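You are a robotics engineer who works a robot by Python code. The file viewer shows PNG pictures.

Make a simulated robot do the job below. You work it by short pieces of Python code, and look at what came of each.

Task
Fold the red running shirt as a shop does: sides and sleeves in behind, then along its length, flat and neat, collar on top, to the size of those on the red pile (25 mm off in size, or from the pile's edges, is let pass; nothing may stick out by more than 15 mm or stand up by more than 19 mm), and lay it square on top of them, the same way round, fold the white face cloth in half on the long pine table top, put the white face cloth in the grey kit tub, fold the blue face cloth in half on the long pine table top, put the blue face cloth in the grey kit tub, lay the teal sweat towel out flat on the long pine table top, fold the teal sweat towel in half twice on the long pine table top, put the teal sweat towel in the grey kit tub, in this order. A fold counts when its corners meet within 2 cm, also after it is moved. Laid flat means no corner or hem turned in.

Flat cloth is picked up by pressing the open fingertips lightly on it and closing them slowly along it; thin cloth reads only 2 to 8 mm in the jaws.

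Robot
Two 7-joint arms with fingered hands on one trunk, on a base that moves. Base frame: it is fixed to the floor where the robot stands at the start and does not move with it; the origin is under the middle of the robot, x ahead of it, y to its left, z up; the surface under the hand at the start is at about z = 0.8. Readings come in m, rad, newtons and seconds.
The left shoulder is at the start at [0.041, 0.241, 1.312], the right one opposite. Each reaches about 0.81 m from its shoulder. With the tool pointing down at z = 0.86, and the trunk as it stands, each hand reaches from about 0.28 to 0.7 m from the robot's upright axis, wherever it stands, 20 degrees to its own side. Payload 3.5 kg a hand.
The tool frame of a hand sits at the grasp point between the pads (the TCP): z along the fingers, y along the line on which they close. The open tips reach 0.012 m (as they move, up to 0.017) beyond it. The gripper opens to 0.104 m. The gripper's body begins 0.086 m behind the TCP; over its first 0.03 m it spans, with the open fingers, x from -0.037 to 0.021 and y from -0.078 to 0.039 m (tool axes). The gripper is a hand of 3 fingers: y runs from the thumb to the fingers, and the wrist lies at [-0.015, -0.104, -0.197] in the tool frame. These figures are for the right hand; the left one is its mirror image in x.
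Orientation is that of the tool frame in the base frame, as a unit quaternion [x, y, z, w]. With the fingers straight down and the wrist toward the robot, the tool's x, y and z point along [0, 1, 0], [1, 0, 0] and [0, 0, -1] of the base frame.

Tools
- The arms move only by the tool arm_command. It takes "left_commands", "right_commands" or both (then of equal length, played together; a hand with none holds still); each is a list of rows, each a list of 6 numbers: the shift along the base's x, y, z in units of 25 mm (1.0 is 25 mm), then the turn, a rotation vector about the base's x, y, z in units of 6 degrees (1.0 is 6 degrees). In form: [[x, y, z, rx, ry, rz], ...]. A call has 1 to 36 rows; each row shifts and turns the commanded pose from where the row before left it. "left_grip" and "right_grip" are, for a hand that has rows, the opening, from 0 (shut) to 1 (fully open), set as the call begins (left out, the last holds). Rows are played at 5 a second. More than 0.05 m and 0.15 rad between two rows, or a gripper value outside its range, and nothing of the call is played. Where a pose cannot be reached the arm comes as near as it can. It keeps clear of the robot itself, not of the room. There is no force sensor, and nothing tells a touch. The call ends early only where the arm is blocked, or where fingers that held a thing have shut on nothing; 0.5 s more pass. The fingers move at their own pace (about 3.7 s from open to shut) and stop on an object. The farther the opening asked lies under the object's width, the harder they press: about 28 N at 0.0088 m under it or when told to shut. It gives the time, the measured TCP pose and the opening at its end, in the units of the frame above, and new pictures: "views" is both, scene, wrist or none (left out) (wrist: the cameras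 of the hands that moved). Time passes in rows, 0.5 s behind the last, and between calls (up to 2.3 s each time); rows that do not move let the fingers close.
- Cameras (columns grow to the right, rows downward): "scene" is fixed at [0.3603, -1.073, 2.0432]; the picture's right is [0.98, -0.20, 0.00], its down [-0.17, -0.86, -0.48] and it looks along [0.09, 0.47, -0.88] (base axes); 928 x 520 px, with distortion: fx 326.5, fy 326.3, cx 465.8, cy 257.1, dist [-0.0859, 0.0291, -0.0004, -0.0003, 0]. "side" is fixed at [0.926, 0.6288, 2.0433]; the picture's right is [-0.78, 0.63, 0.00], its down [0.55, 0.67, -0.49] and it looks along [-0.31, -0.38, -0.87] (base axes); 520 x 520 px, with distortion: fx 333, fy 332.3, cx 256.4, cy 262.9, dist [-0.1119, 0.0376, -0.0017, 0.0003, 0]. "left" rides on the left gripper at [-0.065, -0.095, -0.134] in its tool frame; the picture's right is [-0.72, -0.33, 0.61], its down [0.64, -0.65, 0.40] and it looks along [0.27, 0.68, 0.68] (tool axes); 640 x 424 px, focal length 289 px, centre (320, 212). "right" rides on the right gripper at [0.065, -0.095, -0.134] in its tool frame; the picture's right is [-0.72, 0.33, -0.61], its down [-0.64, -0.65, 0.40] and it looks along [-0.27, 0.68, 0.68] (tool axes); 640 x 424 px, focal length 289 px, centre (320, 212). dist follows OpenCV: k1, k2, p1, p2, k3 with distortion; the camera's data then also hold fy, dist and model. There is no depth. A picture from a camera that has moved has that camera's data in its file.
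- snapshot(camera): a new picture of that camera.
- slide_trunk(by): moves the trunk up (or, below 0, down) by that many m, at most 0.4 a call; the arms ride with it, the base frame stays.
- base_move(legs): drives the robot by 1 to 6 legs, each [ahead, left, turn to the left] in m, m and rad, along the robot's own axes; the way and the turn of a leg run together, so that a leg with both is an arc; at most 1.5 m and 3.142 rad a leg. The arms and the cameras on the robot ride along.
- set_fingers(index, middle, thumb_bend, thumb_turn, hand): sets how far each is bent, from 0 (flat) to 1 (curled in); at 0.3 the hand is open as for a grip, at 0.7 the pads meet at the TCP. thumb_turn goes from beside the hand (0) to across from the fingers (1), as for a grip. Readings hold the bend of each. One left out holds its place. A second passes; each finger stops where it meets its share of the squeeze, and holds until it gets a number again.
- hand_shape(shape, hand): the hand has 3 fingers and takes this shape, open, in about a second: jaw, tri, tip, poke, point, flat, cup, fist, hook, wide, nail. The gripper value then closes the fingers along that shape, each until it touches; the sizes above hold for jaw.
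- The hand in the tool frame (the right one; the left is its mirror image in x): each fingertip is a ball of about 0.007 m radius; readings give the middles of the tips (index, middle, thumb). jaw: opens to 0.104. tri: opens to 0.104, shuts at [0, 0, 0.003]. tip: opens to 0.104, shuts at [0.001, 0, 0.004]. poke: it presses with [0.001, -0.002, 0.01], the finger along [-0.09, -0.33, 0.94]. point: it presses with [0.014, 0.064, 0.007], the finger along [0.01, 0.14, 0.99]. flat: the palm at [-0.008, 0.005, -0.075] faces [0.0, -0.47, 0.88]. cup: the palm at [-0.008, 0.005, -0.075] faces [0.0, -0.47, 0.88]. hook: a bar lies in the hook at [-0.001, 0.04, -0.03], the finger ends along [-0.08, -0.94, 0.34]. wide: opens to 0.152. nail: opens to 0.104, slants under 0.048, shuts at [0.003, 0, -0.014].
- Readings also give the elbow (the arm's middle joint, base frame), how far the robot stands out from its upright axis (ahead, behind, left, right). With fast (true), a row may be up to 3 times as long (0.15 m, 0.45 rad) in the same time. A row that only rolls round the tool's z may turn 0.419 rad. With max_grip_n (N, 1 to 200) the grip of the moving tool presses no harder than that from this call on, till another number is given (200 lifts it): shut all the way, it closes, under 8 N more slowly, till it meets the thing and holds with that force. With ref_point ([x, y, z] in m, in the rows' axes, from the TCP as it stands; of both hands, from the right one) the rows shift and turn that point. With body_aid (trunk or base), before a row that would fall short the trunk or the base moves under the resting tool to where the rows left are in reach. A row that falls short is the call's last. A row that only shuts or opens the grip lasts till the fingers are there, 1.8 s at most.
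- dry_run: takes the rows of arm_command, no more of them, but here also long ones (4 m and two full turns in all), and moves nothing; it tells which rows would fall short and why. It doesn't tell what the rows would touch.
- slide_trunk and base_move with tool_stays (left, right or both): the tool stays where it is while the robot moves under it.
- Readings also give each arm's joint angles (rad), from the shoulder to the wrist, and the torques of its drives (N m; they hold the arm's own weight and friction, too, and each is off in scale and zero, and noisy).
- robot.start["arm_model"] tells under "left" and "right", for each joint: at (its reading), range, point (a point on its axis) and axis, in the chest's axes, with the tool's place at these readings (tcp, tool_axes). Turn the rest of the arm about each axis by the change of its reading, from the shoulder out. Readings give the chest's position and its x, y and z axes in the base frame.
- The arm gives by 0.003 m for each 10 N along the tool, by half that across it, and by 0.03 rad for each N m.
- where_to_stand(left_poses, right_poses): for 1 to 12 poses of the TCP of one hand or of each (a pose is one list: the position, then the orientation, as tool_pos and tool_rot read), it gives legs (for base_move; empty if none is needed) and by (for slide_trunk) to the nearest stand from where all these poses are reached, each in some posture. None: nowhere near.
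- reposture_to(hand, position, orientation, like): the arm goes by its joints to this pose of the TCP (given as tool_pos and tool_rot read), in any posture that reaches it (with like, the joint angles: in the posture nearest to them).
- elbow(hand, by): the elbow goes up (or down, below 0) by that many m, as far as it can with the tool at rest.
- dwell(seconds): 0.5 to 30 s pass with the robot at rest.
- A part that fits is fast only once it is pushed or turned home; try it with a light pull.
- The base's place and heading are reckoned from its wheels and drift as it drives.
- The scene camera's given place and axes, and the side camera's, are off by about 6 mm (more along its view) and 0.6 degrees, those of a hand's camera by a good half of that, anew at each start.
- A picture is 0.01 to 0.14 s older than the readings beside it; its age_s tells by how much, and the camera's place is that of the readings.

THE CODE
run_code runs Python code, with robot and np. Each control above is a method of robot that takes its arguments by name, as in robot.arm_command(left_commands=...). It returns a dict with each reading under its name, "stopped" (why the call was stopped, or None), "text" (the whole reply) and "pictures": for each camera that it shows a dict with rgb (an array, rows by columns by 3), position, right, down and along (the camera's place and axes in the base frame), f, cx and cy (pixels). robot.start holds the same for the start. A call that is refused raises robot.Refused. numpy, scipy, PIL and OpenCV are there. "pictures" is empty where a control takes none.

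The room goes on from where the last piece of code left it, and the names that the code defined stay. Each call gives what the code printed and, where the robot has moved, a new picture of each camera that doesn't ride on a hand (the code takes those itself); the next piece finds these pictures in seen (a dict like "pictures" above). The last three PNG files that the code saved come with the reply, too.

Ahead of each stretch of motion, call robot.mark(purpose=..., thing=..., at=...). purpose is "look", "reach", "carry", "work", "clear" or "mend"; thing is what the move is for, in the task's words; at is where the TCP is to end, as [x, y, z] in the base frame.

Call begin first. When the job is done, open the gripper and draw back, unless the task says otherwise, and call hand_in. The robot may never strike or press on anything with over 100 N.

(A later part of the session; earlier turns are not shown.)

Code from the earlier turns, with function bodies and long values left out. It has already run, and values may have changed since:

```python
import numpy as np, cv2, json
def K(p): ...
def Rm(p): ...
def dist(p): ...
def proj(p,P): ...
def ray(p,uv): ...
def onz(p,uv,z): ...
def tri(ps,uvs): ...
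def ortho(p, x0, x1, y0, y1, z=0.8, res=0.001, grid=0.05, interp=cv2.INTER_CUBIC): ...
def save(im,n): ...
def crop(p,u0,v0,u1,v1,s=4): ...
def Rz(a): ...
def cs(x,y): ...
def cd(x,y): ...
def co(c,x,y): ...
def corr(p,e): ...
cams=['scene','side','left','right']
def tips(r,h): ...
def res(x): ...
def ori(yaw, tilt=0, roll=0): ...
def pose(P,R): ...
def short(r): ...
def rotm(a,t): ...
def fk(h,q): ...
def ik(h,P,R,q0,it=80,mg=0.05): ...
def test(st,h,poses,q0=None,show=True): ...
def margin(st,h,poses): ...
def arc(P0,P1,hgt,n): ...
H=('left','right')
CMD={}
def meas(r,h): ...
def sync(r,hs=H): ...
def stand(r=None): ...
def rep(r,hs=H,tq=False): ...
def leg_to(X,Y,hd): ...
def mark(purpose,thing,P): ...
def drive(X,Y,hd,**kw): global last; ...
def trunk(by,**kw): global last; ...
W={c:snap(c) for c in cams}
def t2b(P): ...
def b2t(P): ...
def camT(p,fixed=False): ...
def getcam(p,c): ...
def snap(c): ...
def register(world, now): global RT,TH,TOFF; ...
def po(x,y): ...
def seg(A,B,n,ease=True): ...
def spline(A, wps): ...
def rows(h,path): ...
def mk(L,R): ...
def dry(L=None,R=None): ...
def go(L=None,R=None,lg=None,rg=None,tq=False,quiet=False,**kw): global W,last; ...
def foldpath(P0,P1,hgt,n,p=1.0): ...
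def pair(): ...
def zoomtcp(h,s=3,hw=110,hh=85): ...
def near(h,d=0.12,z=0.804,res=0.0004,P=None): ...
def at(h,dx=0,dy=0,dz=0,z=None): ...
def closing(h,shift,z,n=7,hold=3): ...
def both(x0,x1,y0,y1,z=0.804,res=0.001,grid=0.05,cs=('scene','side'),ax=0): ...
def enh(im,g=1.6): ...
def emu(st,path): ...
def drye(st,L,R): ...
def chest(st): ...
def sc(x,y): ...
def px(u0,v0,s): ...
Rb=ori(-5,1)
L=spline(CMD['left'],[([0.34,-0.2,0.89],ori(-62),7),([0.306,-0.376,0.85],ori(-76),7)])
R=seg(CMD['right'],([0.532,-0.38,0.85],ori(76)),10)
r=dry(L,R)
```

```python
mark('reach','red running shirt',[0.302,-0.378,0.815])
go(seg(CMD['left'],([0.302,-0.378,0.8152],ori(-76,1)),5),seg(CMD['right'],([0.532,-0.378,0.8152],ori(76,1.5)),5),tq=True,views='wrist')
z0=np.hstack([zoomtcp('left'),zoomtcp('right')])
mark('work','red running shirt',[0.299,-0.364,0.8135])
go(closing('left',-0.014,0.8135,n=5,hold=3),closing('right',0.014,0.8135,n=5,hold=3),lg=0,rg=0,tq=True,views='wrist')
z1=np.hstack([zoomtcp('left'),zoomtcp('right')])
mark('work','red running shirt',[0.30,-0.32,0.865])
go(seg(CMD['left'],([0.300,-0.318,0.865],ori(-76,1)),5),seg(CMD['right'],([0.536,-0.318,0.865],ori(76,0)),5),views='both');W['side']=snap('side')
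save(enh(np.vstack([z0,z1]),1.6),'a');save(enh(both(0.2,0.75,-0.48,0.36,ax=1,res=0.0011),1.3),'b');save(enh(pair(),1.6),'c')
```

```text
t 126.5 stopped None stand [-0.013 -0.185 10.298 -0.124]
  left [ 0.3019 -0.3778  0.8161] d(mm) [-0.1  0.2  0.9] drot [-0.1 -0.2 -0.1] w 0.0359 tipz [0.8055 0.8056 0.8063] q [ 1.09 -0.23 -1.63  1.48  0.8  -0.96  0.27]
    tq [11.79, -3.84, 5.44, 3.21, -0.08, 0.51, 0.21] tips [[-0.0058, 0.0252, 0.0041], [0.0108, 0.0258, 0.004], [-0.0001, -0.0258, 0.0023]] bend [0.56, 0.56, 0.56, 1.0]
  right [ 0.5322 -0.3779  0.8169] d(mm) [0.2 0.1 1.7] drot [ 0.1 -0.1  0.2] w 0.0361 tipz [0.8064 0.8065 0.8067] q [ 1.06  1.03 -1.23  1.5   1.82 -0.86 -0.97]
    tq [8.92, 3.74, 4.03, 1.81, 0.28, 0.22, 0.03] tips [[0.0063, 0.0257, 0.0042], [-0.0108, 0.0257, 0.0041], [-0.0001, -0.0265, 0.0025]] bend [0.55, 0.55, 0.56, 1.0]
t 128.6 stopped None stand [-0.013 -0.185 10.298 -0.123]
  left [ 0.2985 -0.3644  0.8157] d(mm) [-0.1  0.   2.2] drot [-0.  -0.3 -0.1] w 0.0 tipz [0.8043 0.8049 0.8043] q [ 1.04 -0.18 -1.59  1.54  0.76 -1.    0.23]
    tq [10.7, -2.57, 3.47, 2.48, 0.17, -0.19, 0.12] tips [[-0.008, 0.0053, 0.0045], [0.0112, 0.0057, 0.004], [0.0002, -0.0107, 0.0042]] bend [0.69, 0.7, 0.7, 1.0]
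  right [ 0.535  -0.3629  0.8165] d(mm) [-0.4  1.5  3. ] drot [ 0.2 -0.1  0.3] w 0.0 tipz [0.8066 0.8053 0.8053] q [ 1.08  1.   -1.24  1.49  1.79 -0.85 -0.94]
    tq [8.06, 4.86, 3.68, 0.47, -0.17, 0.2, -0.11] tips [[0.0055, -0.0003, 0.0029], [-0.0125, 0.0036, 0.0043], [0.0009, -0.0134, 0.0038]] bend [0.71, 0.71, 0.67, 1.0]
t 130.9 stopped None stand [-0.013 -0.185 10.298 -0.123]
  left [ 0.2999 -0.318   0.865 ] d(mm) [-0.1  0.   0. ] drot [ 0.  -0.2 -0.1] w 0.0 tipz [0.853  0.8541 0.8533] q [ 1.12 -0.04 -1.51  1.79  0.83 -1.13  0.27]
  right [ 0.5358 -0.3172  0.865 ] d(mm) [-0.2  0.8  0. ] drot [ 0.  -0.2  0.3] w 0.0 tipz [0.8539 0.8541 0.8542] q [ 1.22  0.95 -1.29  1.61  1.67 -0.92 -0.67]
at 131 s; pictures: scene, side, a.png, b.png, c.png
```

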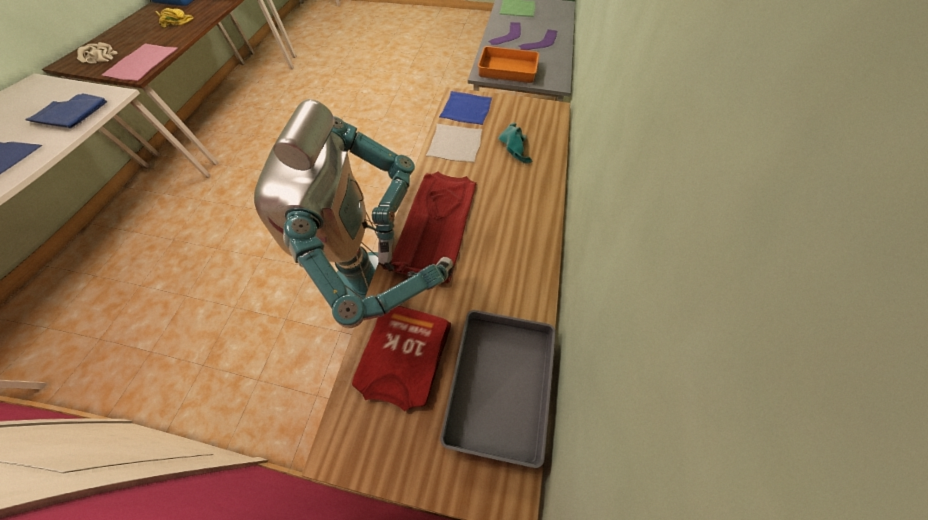

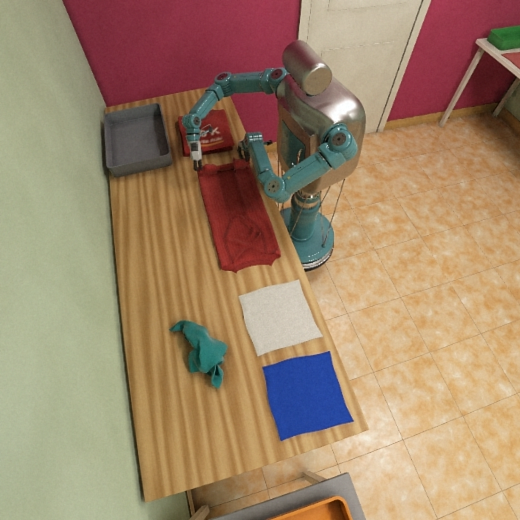

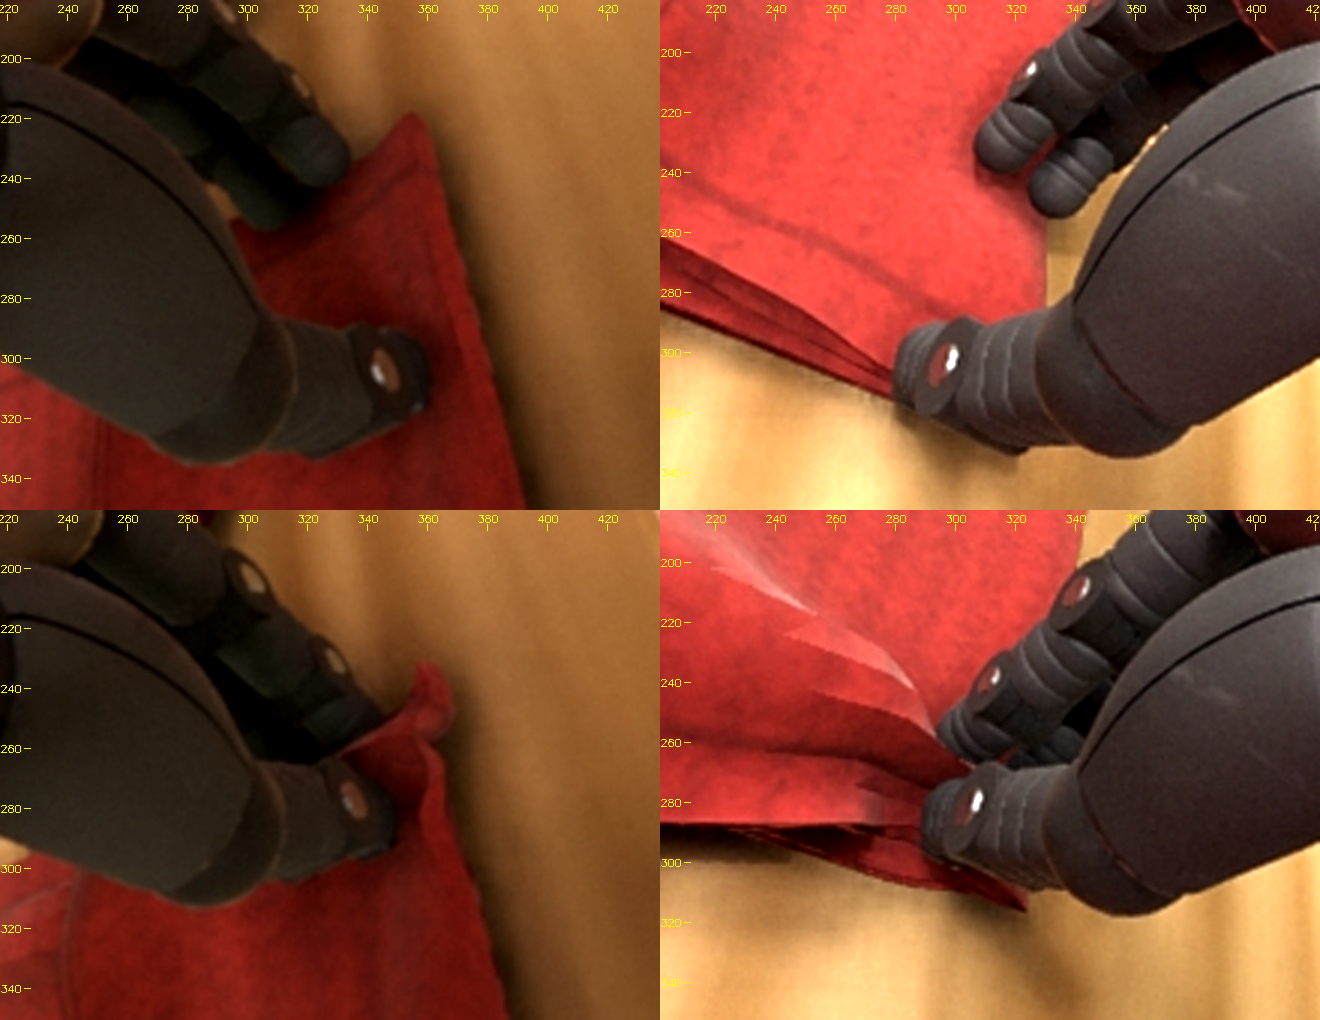

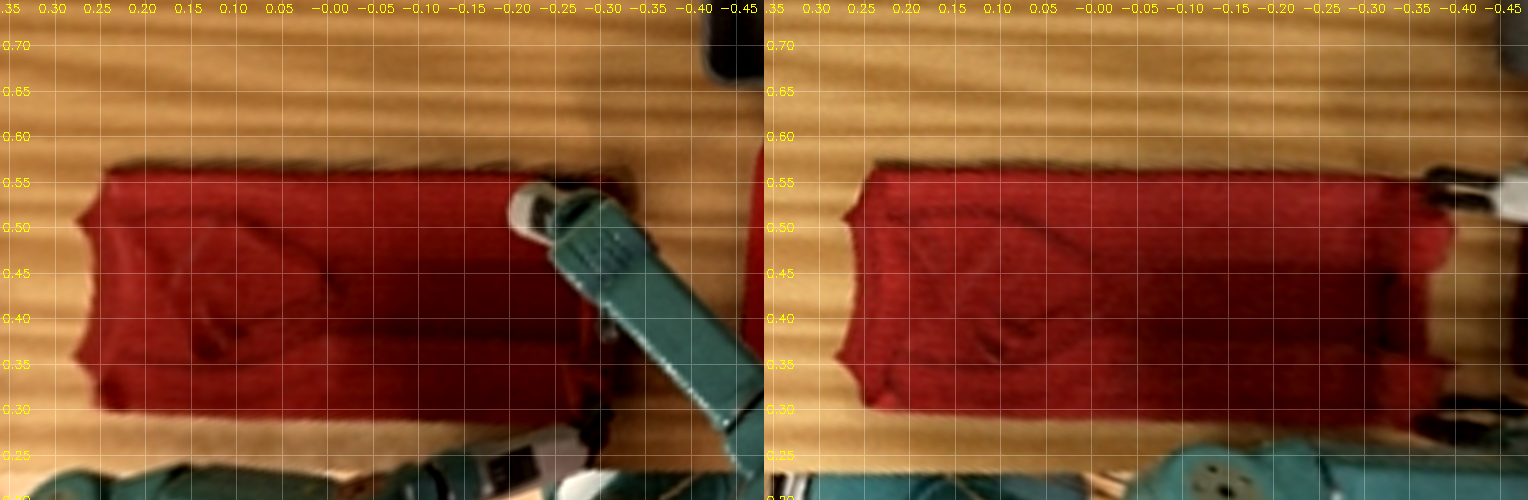

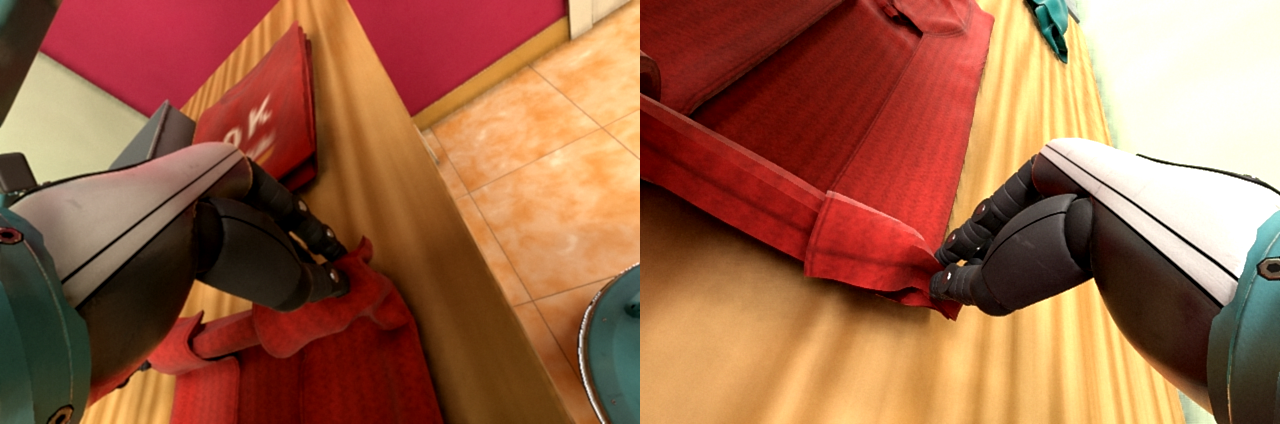

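```python
mark('work','red running shirt',[0.304,-0.17,1.01])
L=seg(CMD['left'],([0.304,-0.168,1.012],ori(-74,3)),9);R=seg(CMD['right'],([0.539,-0.170,1.012],ori(74,-3)),9)
r=dry(L,R)
if 'fall short' not in r['text']:
    go(L,R,quiet=True)
    mark('work','red running shirt',[0.308,0.025,1.012])
    s=stand();drive(s[0]+0.004,s[1]+0.193,10)
    for c in cams: W[c]=snap(c)
    save(enh(pair(),1.4),'a');save(enh(both(0.2,0.65,-0.25,0.35,ax=1,res=0.0008,z=0.815),1.4),'b')
```

```text
every row is in reach
left fingertips at the last pose, as now bent (base frame): [[0.206, -0.278, 1.007], [0.227, -0.28, 1.008], [0.216, -0.263, 1.007]]
right fingertips at the last pose, as now bent (base frame): [[0.427, -0.359, 1.008], [0.442, -0.37, 1.008], [0.422, -0.375, 1.009]]
t 135.5 stopped None stand [-7.000e-03  5.000e-03  9.725e+00 -1.230e-01]
  left [0.3078 0.0231 1.0118] d(mm) [0. 0. 0.] drot [0. 0. 0.] w 0.0 tipz [0.9999 1.001  0.9997] q [ 1.32  0.39 -1.14  2.27  1.26 -1.34  0.29]
  right [0.5427 0.0209 1.0115] d(mm) [0. 0. 0.] drot [0. 0. 0.] w 0.0 tipz [1.0004 1.0004 1.001 ] q [ 1.58  0.57 -1.29  1.55  1.55 -1.2  -0.17]
at 137 s; pictures: scene, side, a.png, b.png
```

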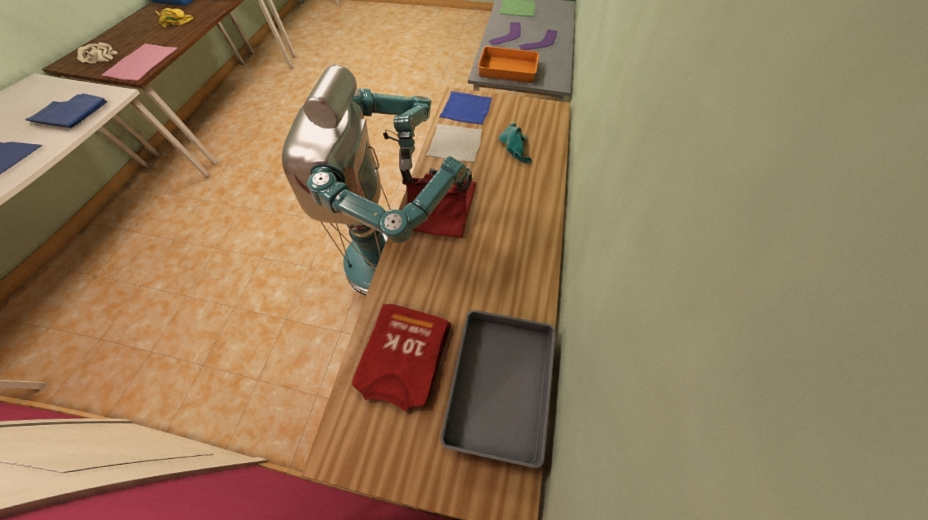

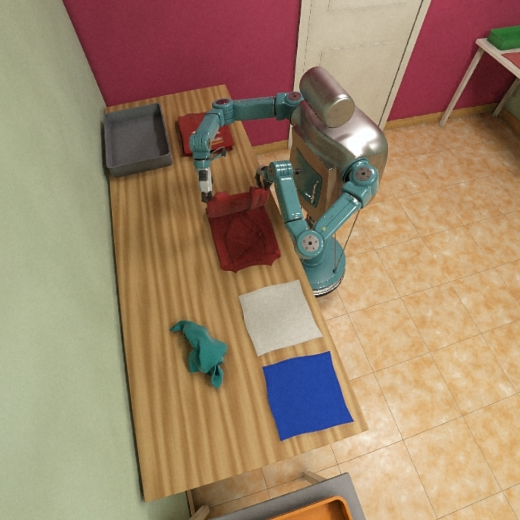

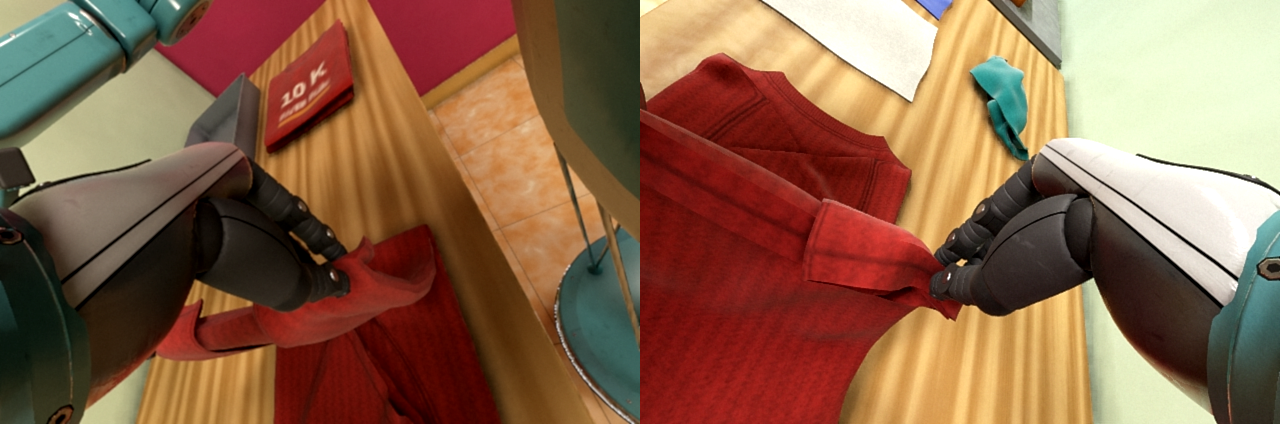

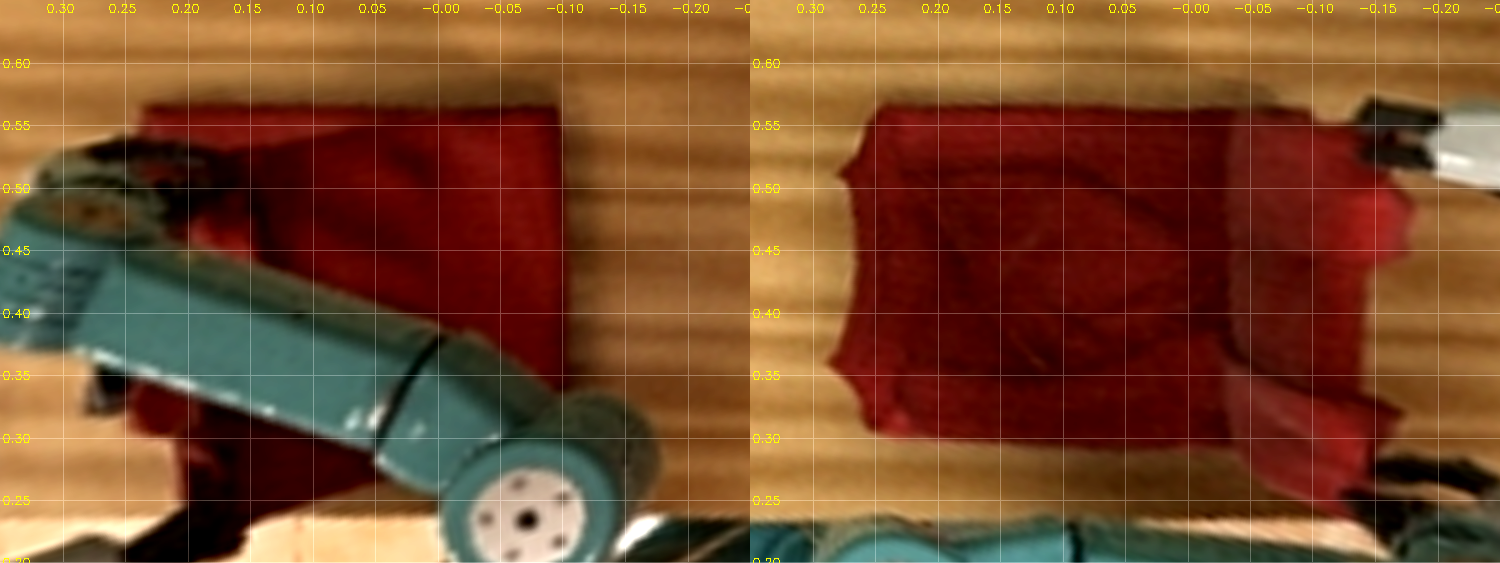

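```python
print(onz(W['left'],[(428,226)],0.812))
mark('work','red running shirt',[0.311,0.085,0.995])
go(seg(CMD['left'],([0.311,0.085,0.995],ori(-74,6)),5),seg(CMD['right'],([0.543,0.078,0.995],ori(74,-6)),5),views='both');W['side']=snap('side')
save(enh(pair(),1.4),'a');save(enh(both(0.2,0.65,-0.25,0.35,ax=1,res=0.0008,z=0.815),1.4),'b')
```

```text
[[ 0.28593015 -0.09606901  0.812     ]]
t 138.0 stopped None stand [-7.000e-03  5.000e-03  9.725e+00 -1.230e-01]
  left [0.3109 0.0845 0.9949] d(mm) [-0.1 -0.5 -0.1] drot [ 0.2  0.2 -0.2] w 0.0 tipz [0.9833 0.9844 0.9823] q [ 1.21  0.65 -1.06  2.35  1.34 -1.23  0.09]
  right [0.5434 0.0775 0.9947] d(mm) [ 0.4 -0.5 -0.3] drot [ 0.2 -0.1 -0.1] w 0.0 tipz [0.9836 0.9835 0.9849] q [ 1.59  0.37 -1.33  1.4   1.48 -1.2  -0.13]
at 138 s; pictures: scene, side, a.png, b.png
```

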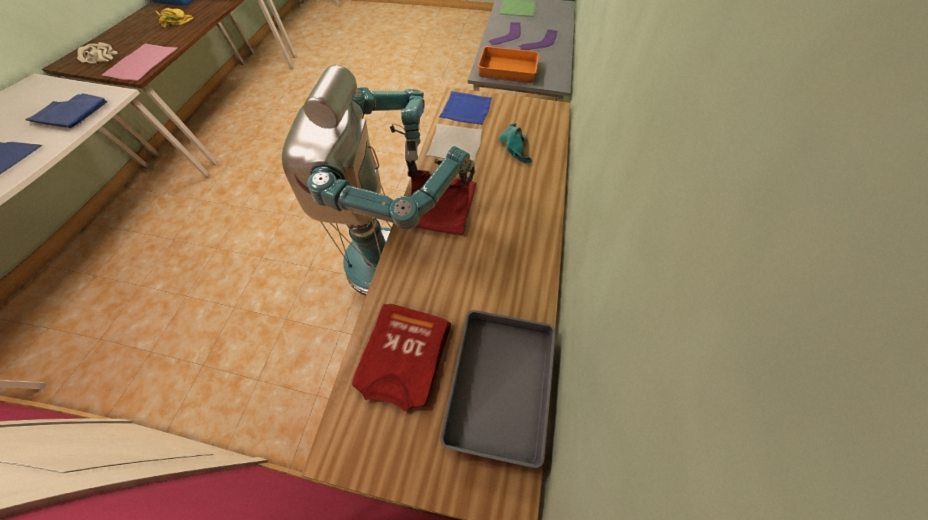

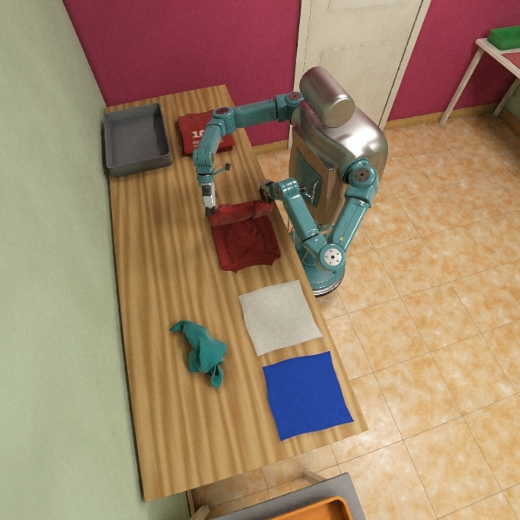

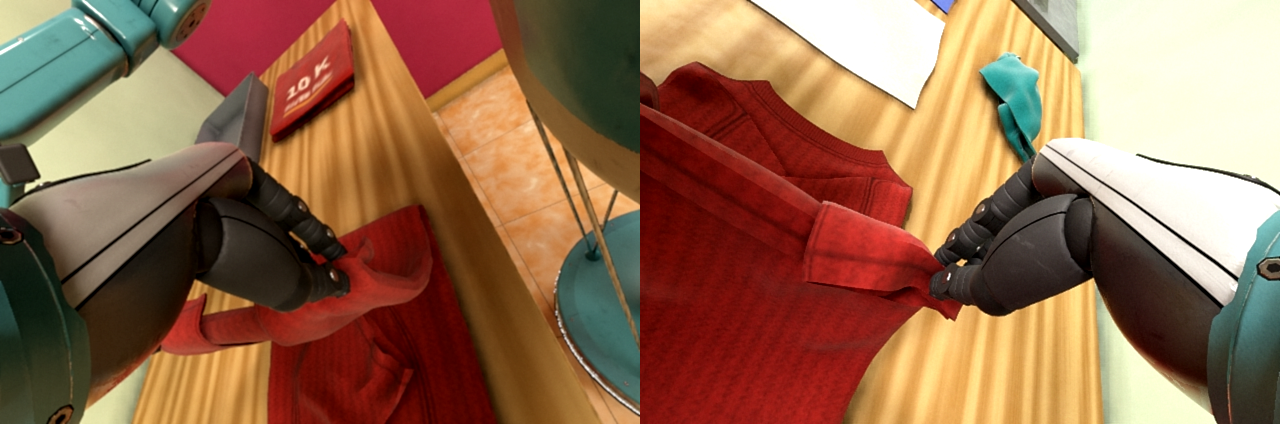

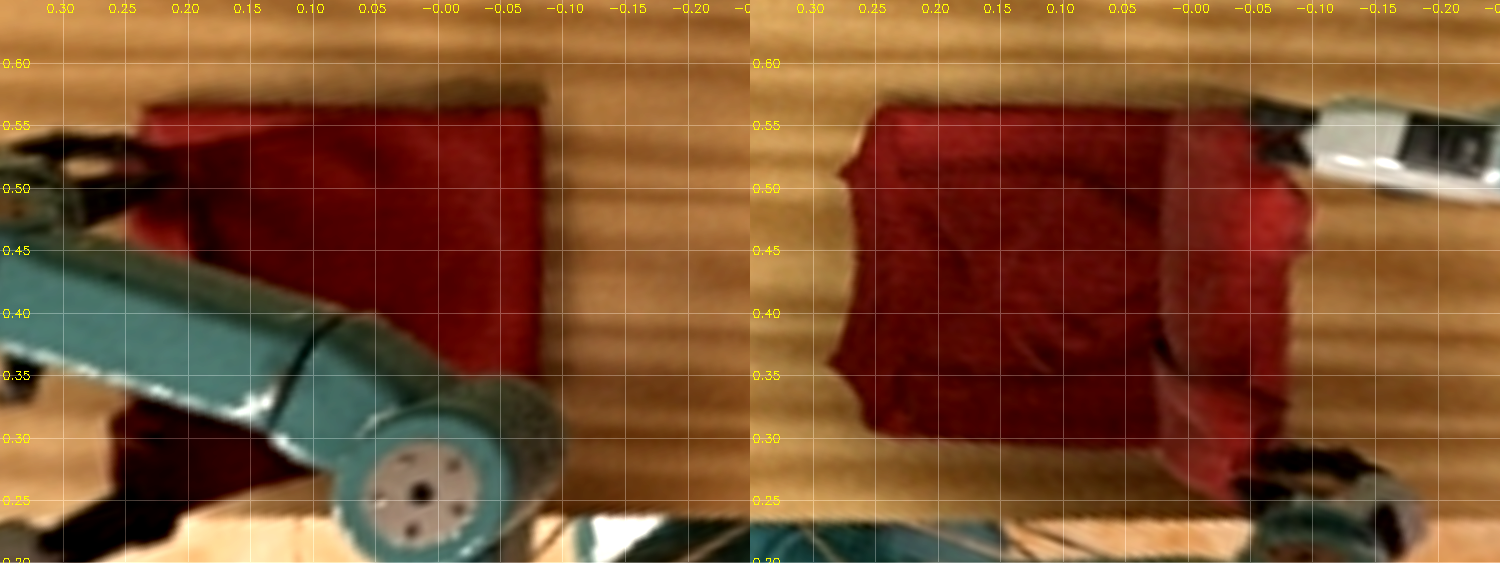

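```python
mark('work','red running shirt',[0.316,0.213,0.842])
L=seg(CMD['left'],([0.316,0.213,0.842],ori(-74,15)),11);R=seg(CMD['right'],([0.547,0.206,0.842],ori(72,-8)),11)
r=dry(L,R)
if 'fall short' not in r['text']:
    go(L,R,views='both');W['side']=snap('side')
    save(enh(pair(),1.4),'a');save(enh(both(0.2,0.65,-0.25,0.35,ax=1,res=0.0008,z=0.815),1.4),'b')
```

```text
every row is in reach
left fingertips at the last pose, as now bent (base frame): [[0.36, 0.069, 0.838], [0.381, 0.066, 0.84], [0.37, 0.084, 0.835]]
right fingertips at the last pose, as now bent (base frame): [[0.575, -0.015, 0.838], [0.59, -0.027, 0.838], [0.57, -0.03, 0.84]]
t 141.7 stopped None stand [-7.000e-03  5.000e-03  9.725e+00 -1.230e-01]
  left [0.3157 0.2122 0.8425] d(mm) [-0.3 -0.8  0.5] drot [ 0.3  0.3 -0.2] w 0.0 tipz [0.8318 0.8323 0.8284] q [ 0.7   1.1  -1.04  2.08  1.7  -0.74 -0.91]
  right [0.5472 0.2047 0.8424] d(mm) [ 0.2 -1.3  0.4] drot [0.2 0.  0. ] w 0.0 tipz [0.8313 0.8311 0.8331] q [ 1.39 -0.21 -1.4   0.56  1.39 -0.95 -0.38]
at 142 s; pictures: scene, side, a.png, b.png
```

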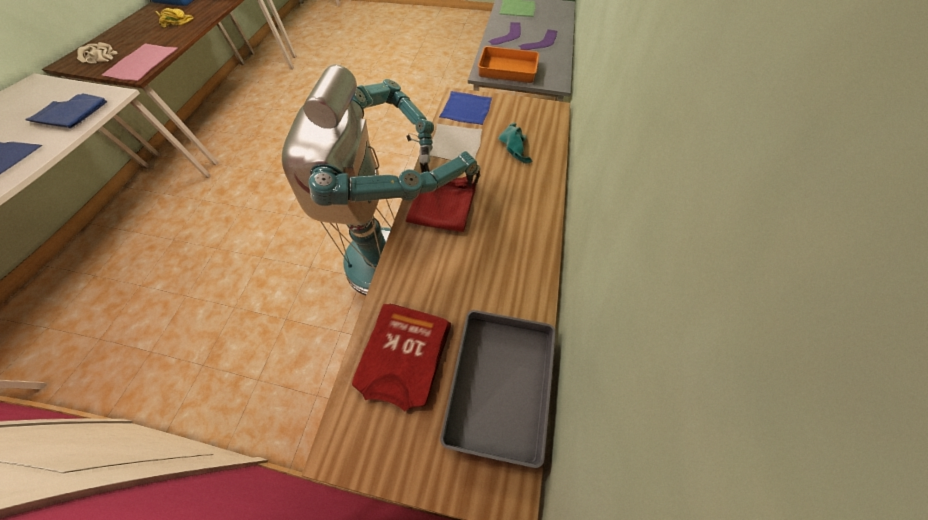

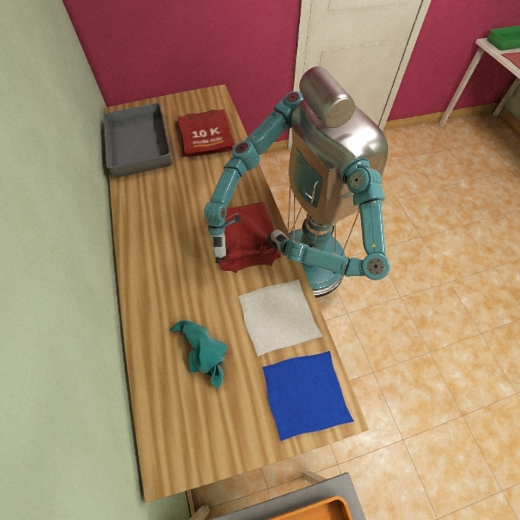

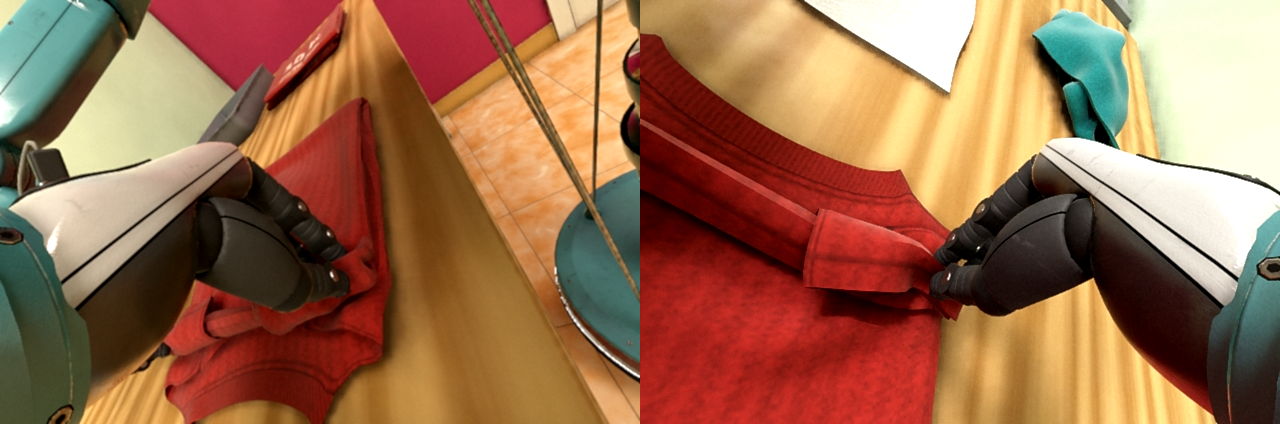

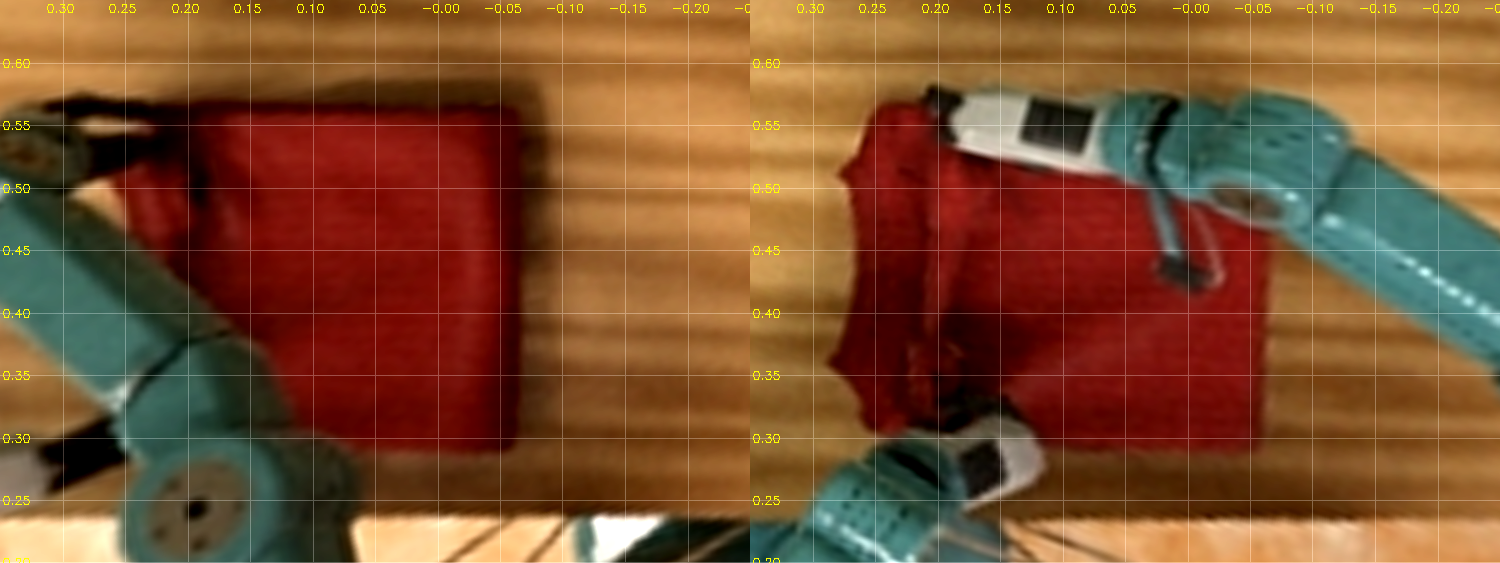

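```python
mark('clear','red running shirt',[0.33,0.11,0.885])
L=spline(CMD['left'],[([0.316,0.212,0.838],ori(-74,12),4),([0.32,0.205,0.872],ori(-74,6),3),([0.335,0.10,0.885],ori(-74,0),5)])
R=spline(CMD['right'],[([0.547,0.205,0.838],ori(72,-6),4),([0.543,0.198,0.872],ori(72,-3),3),([0.525,0.10,0.885],ori(72,0),5)])
r=dry(L,R)
if 'fall short' not in r['text']:
    go(L,R,lg=0.36,rg=0.36,quiet=True)
    mark('reach','red running shirt',[0.335,0.17,0.885])
    s=stand();drive(s[0],s[1]+0.075,10)
    for c in cams: W[c]=snap(c)
    save(enh(pair(),1.4),'a');save(enh(both(0.2,0.65,-0.25,0.35,ax=1,res=0.0008,z=0.815),1.4),'b')
    save(enh(np.hstack([ortho(W[h],0.26,0.62,-0.06,0.32,z=0.82,res=0.0005,grid=0.02) for h in H]),1.5),'c')
```

```text
every row is in reach
left fingertips at the last pose, as now bent (base frame): [[0.335, -0.042, 0.88], [0.356, -0.045, 0.88], [0.345, -0.027, 0.881]]
right fingertips at the last pose, as now bent (base frame): [[0.515, -0.105, 0.881], [0.53, -0.116, 0.881], [0.511, -0.12, 0.881]]
t 146.8 stopped None stand [-0.011  0.084 10.068 -0.123]
  left [0.3349 0.174  0.8856] d(mm) [0. 0. 0.] drot [0. 0. 0.] w 0.0377 tipz [0.874  0.8749 0.8754] q [ 1.03  0.64 -1.19  2.16  1.15 -1.16 -0.12]
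  right [0.5251 0.1738 0.8852] d(mm) [0. 0. 0.] drot [0. 0. 0.] w 0.0369 tipz [0.8743 0.8746 0.8748] q [ 1.39  0.39 -1.44  1.46  1.29 -0.9  -0.03]
at 147 s; pictures: scene, side, a.png, b.png, c.png
```

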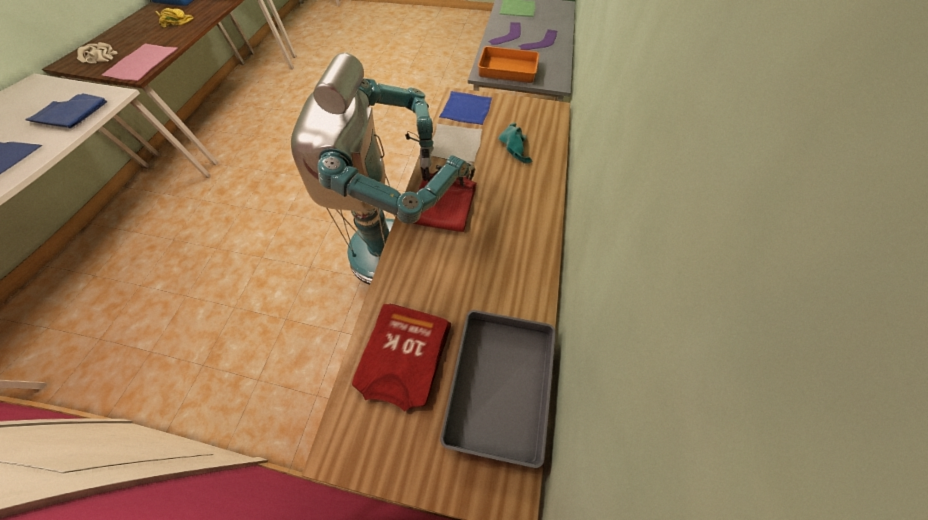

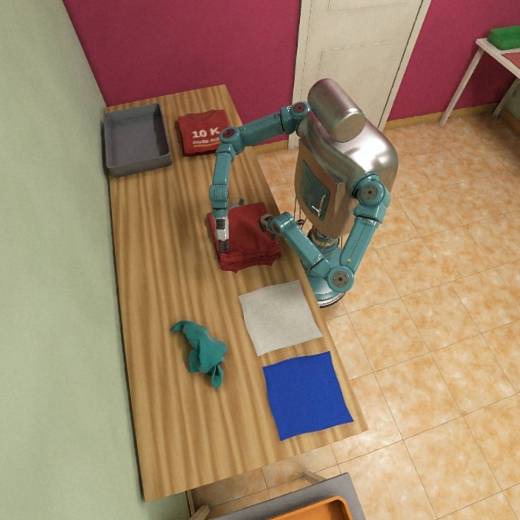

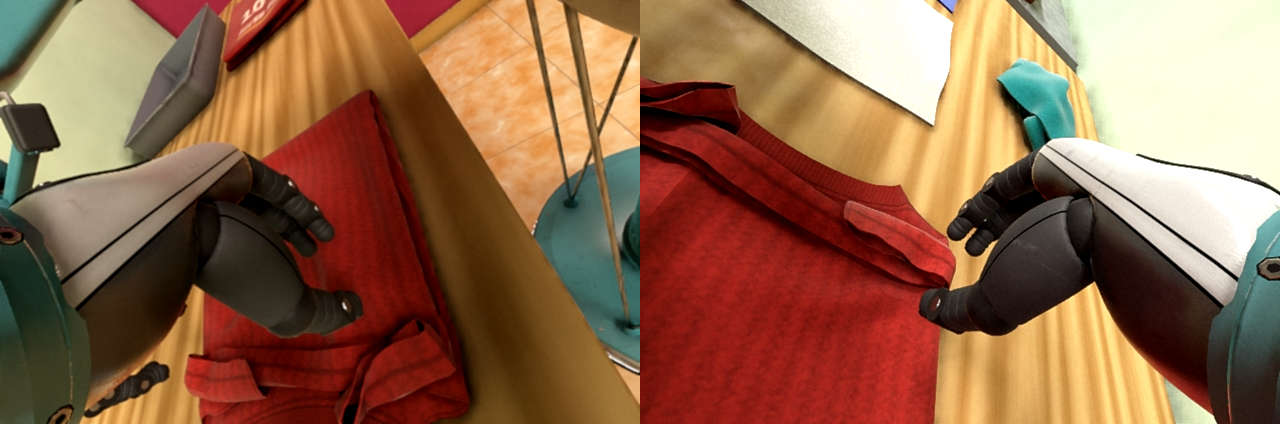

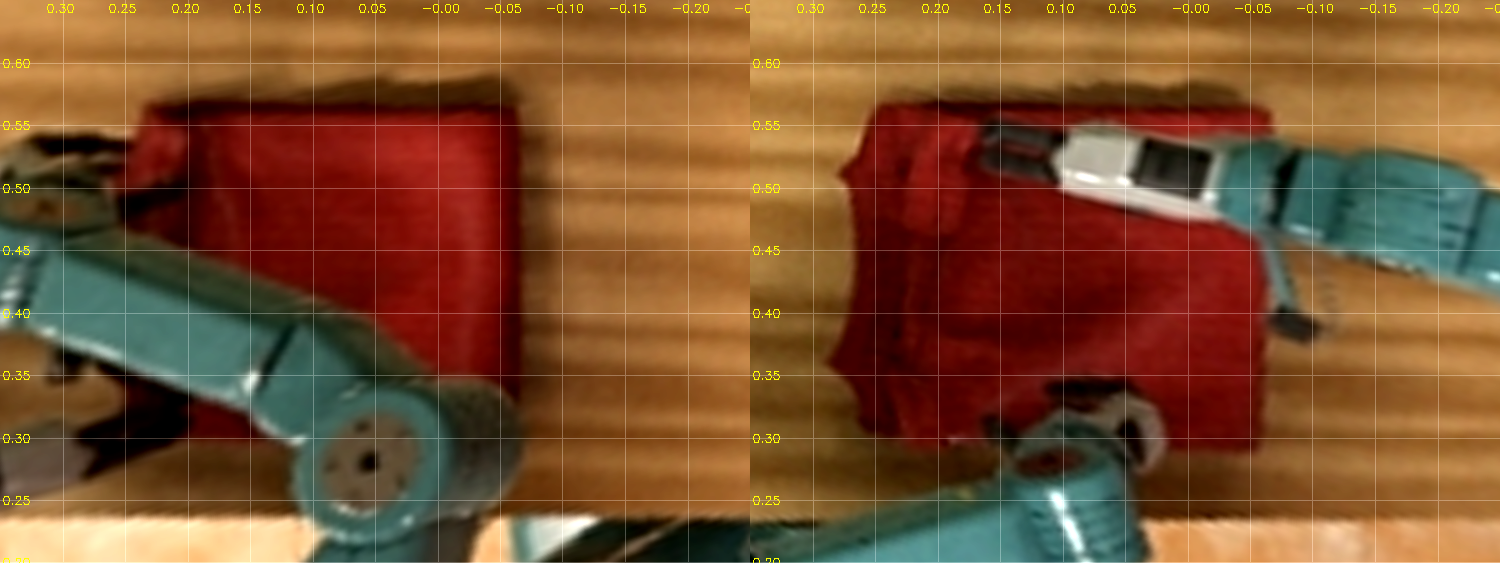

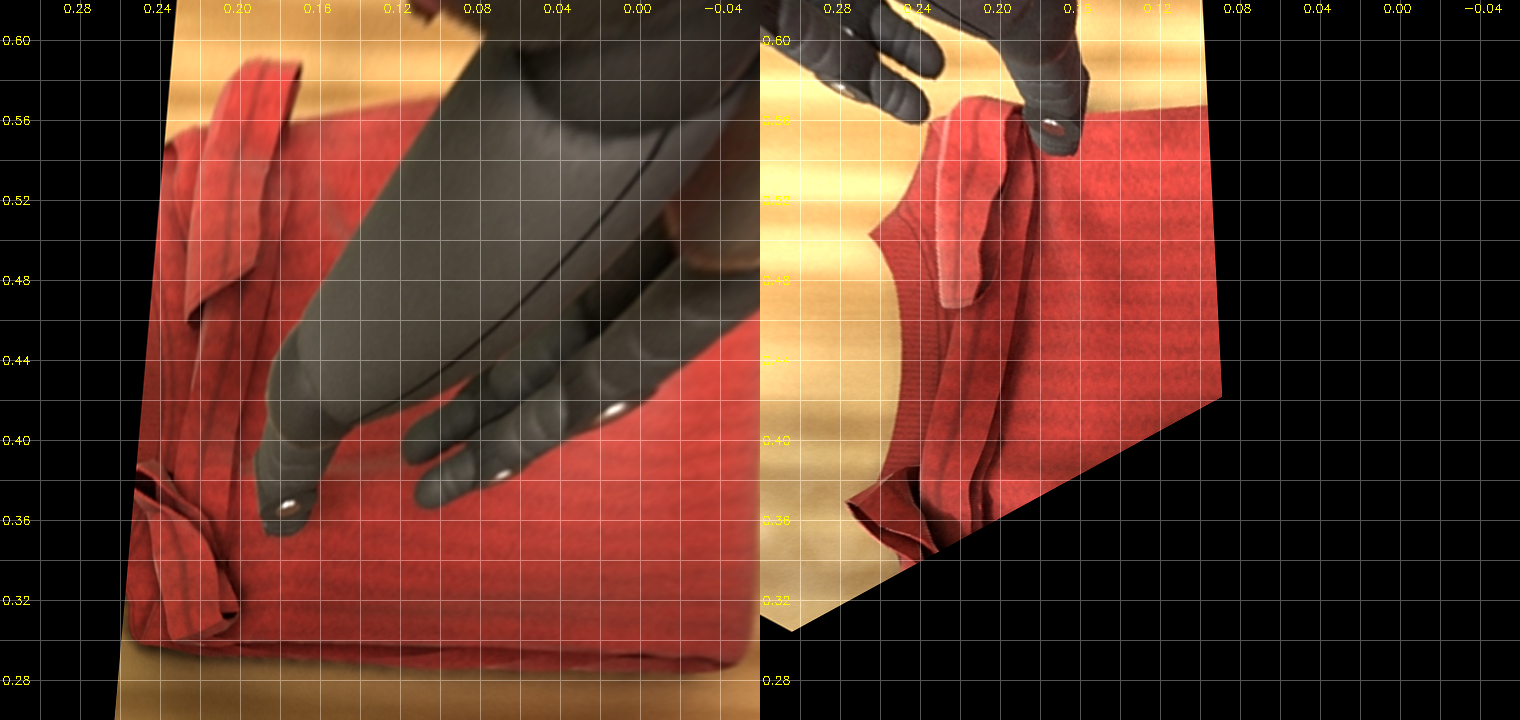

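```python
mark('work','red running shirt',[0.342,0.295,0.823])
L=spline(CMD['left'],[([0.338,0.14,0.85],ori(-76,0),3),([0.338,0.138,0.826],ori(-76,0),3)]);L+=seg(L[-1],([0.342,0.297,0.823],ori(-76,0)),14);L+=seg(L[-1],([0.33,0.25,0.875],ori(-74,0)),5)
R=spline(CMD['right'],[([0.518,0.137,0.85],ori(74,0),3),([0.518,0.133,0.826],ori(74,0),3)]);R+=seg(R[-1],([0.52,0.29,0.823],ori(74,0)),14);R+=seg(R[-1],([0.54,0.235,0.875],ori(74,0)),5)
r=dry(L,R)
if 'fall short' not in r['text']:
    go(L,R,views='both');W['side']=snap('side')
    save(enh(pair(),1.4),'a');save(enh(both(0.2,0.65,-0.25,0.35,ax=1,res=0.0008,z=0.815),1.4),'b')
    save(enh(np.hstack([ortho(W[h],0.26,0.62,-0.06,0.32,z=0.812,res=0.0005,grid=0.02) for h in H]),1.5),'c')
```

```text
every row is in reach
left fingertips at the last pose, as now bent (base frame): [[0.386, 0.079, 0.871], [0.403, 0.078, 0.871], [0.398, 0.131, 0.872]]
right fingertips at the last pose, as now bent (base frame): [[0.595, 0.036, 0.871], [0.608, 0.025, 0.871], [0.567, -0.01, 0.872]]
t 152.4 stopped None stand [-0.011  0.084 10.068 -0.123]
  left [0.3297 0.2507 0.8748] d(mm) [-0.3  0.7 -0.2] drot [ 0.1 -0.2  0.1] w 0.0387 tipz [0.8633 0.8642 0.8645] q [ 1.    0.89 -1.17  2.18  1.32 -1.04 -0.34]
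  right [0.5397 0.2355 0.8754] d(mm) [-0.3  0.5  0.4] drot [-0.1 -0.1  0. ] w 0.0361 tipz [0.8645 0.8645 0.865 ] q [ 1.39  0.16 -1.42  1.15  1.35 -0.89 -0.18]
at 152 s; pictures: scene, side, a.png, b.png, c.png
```

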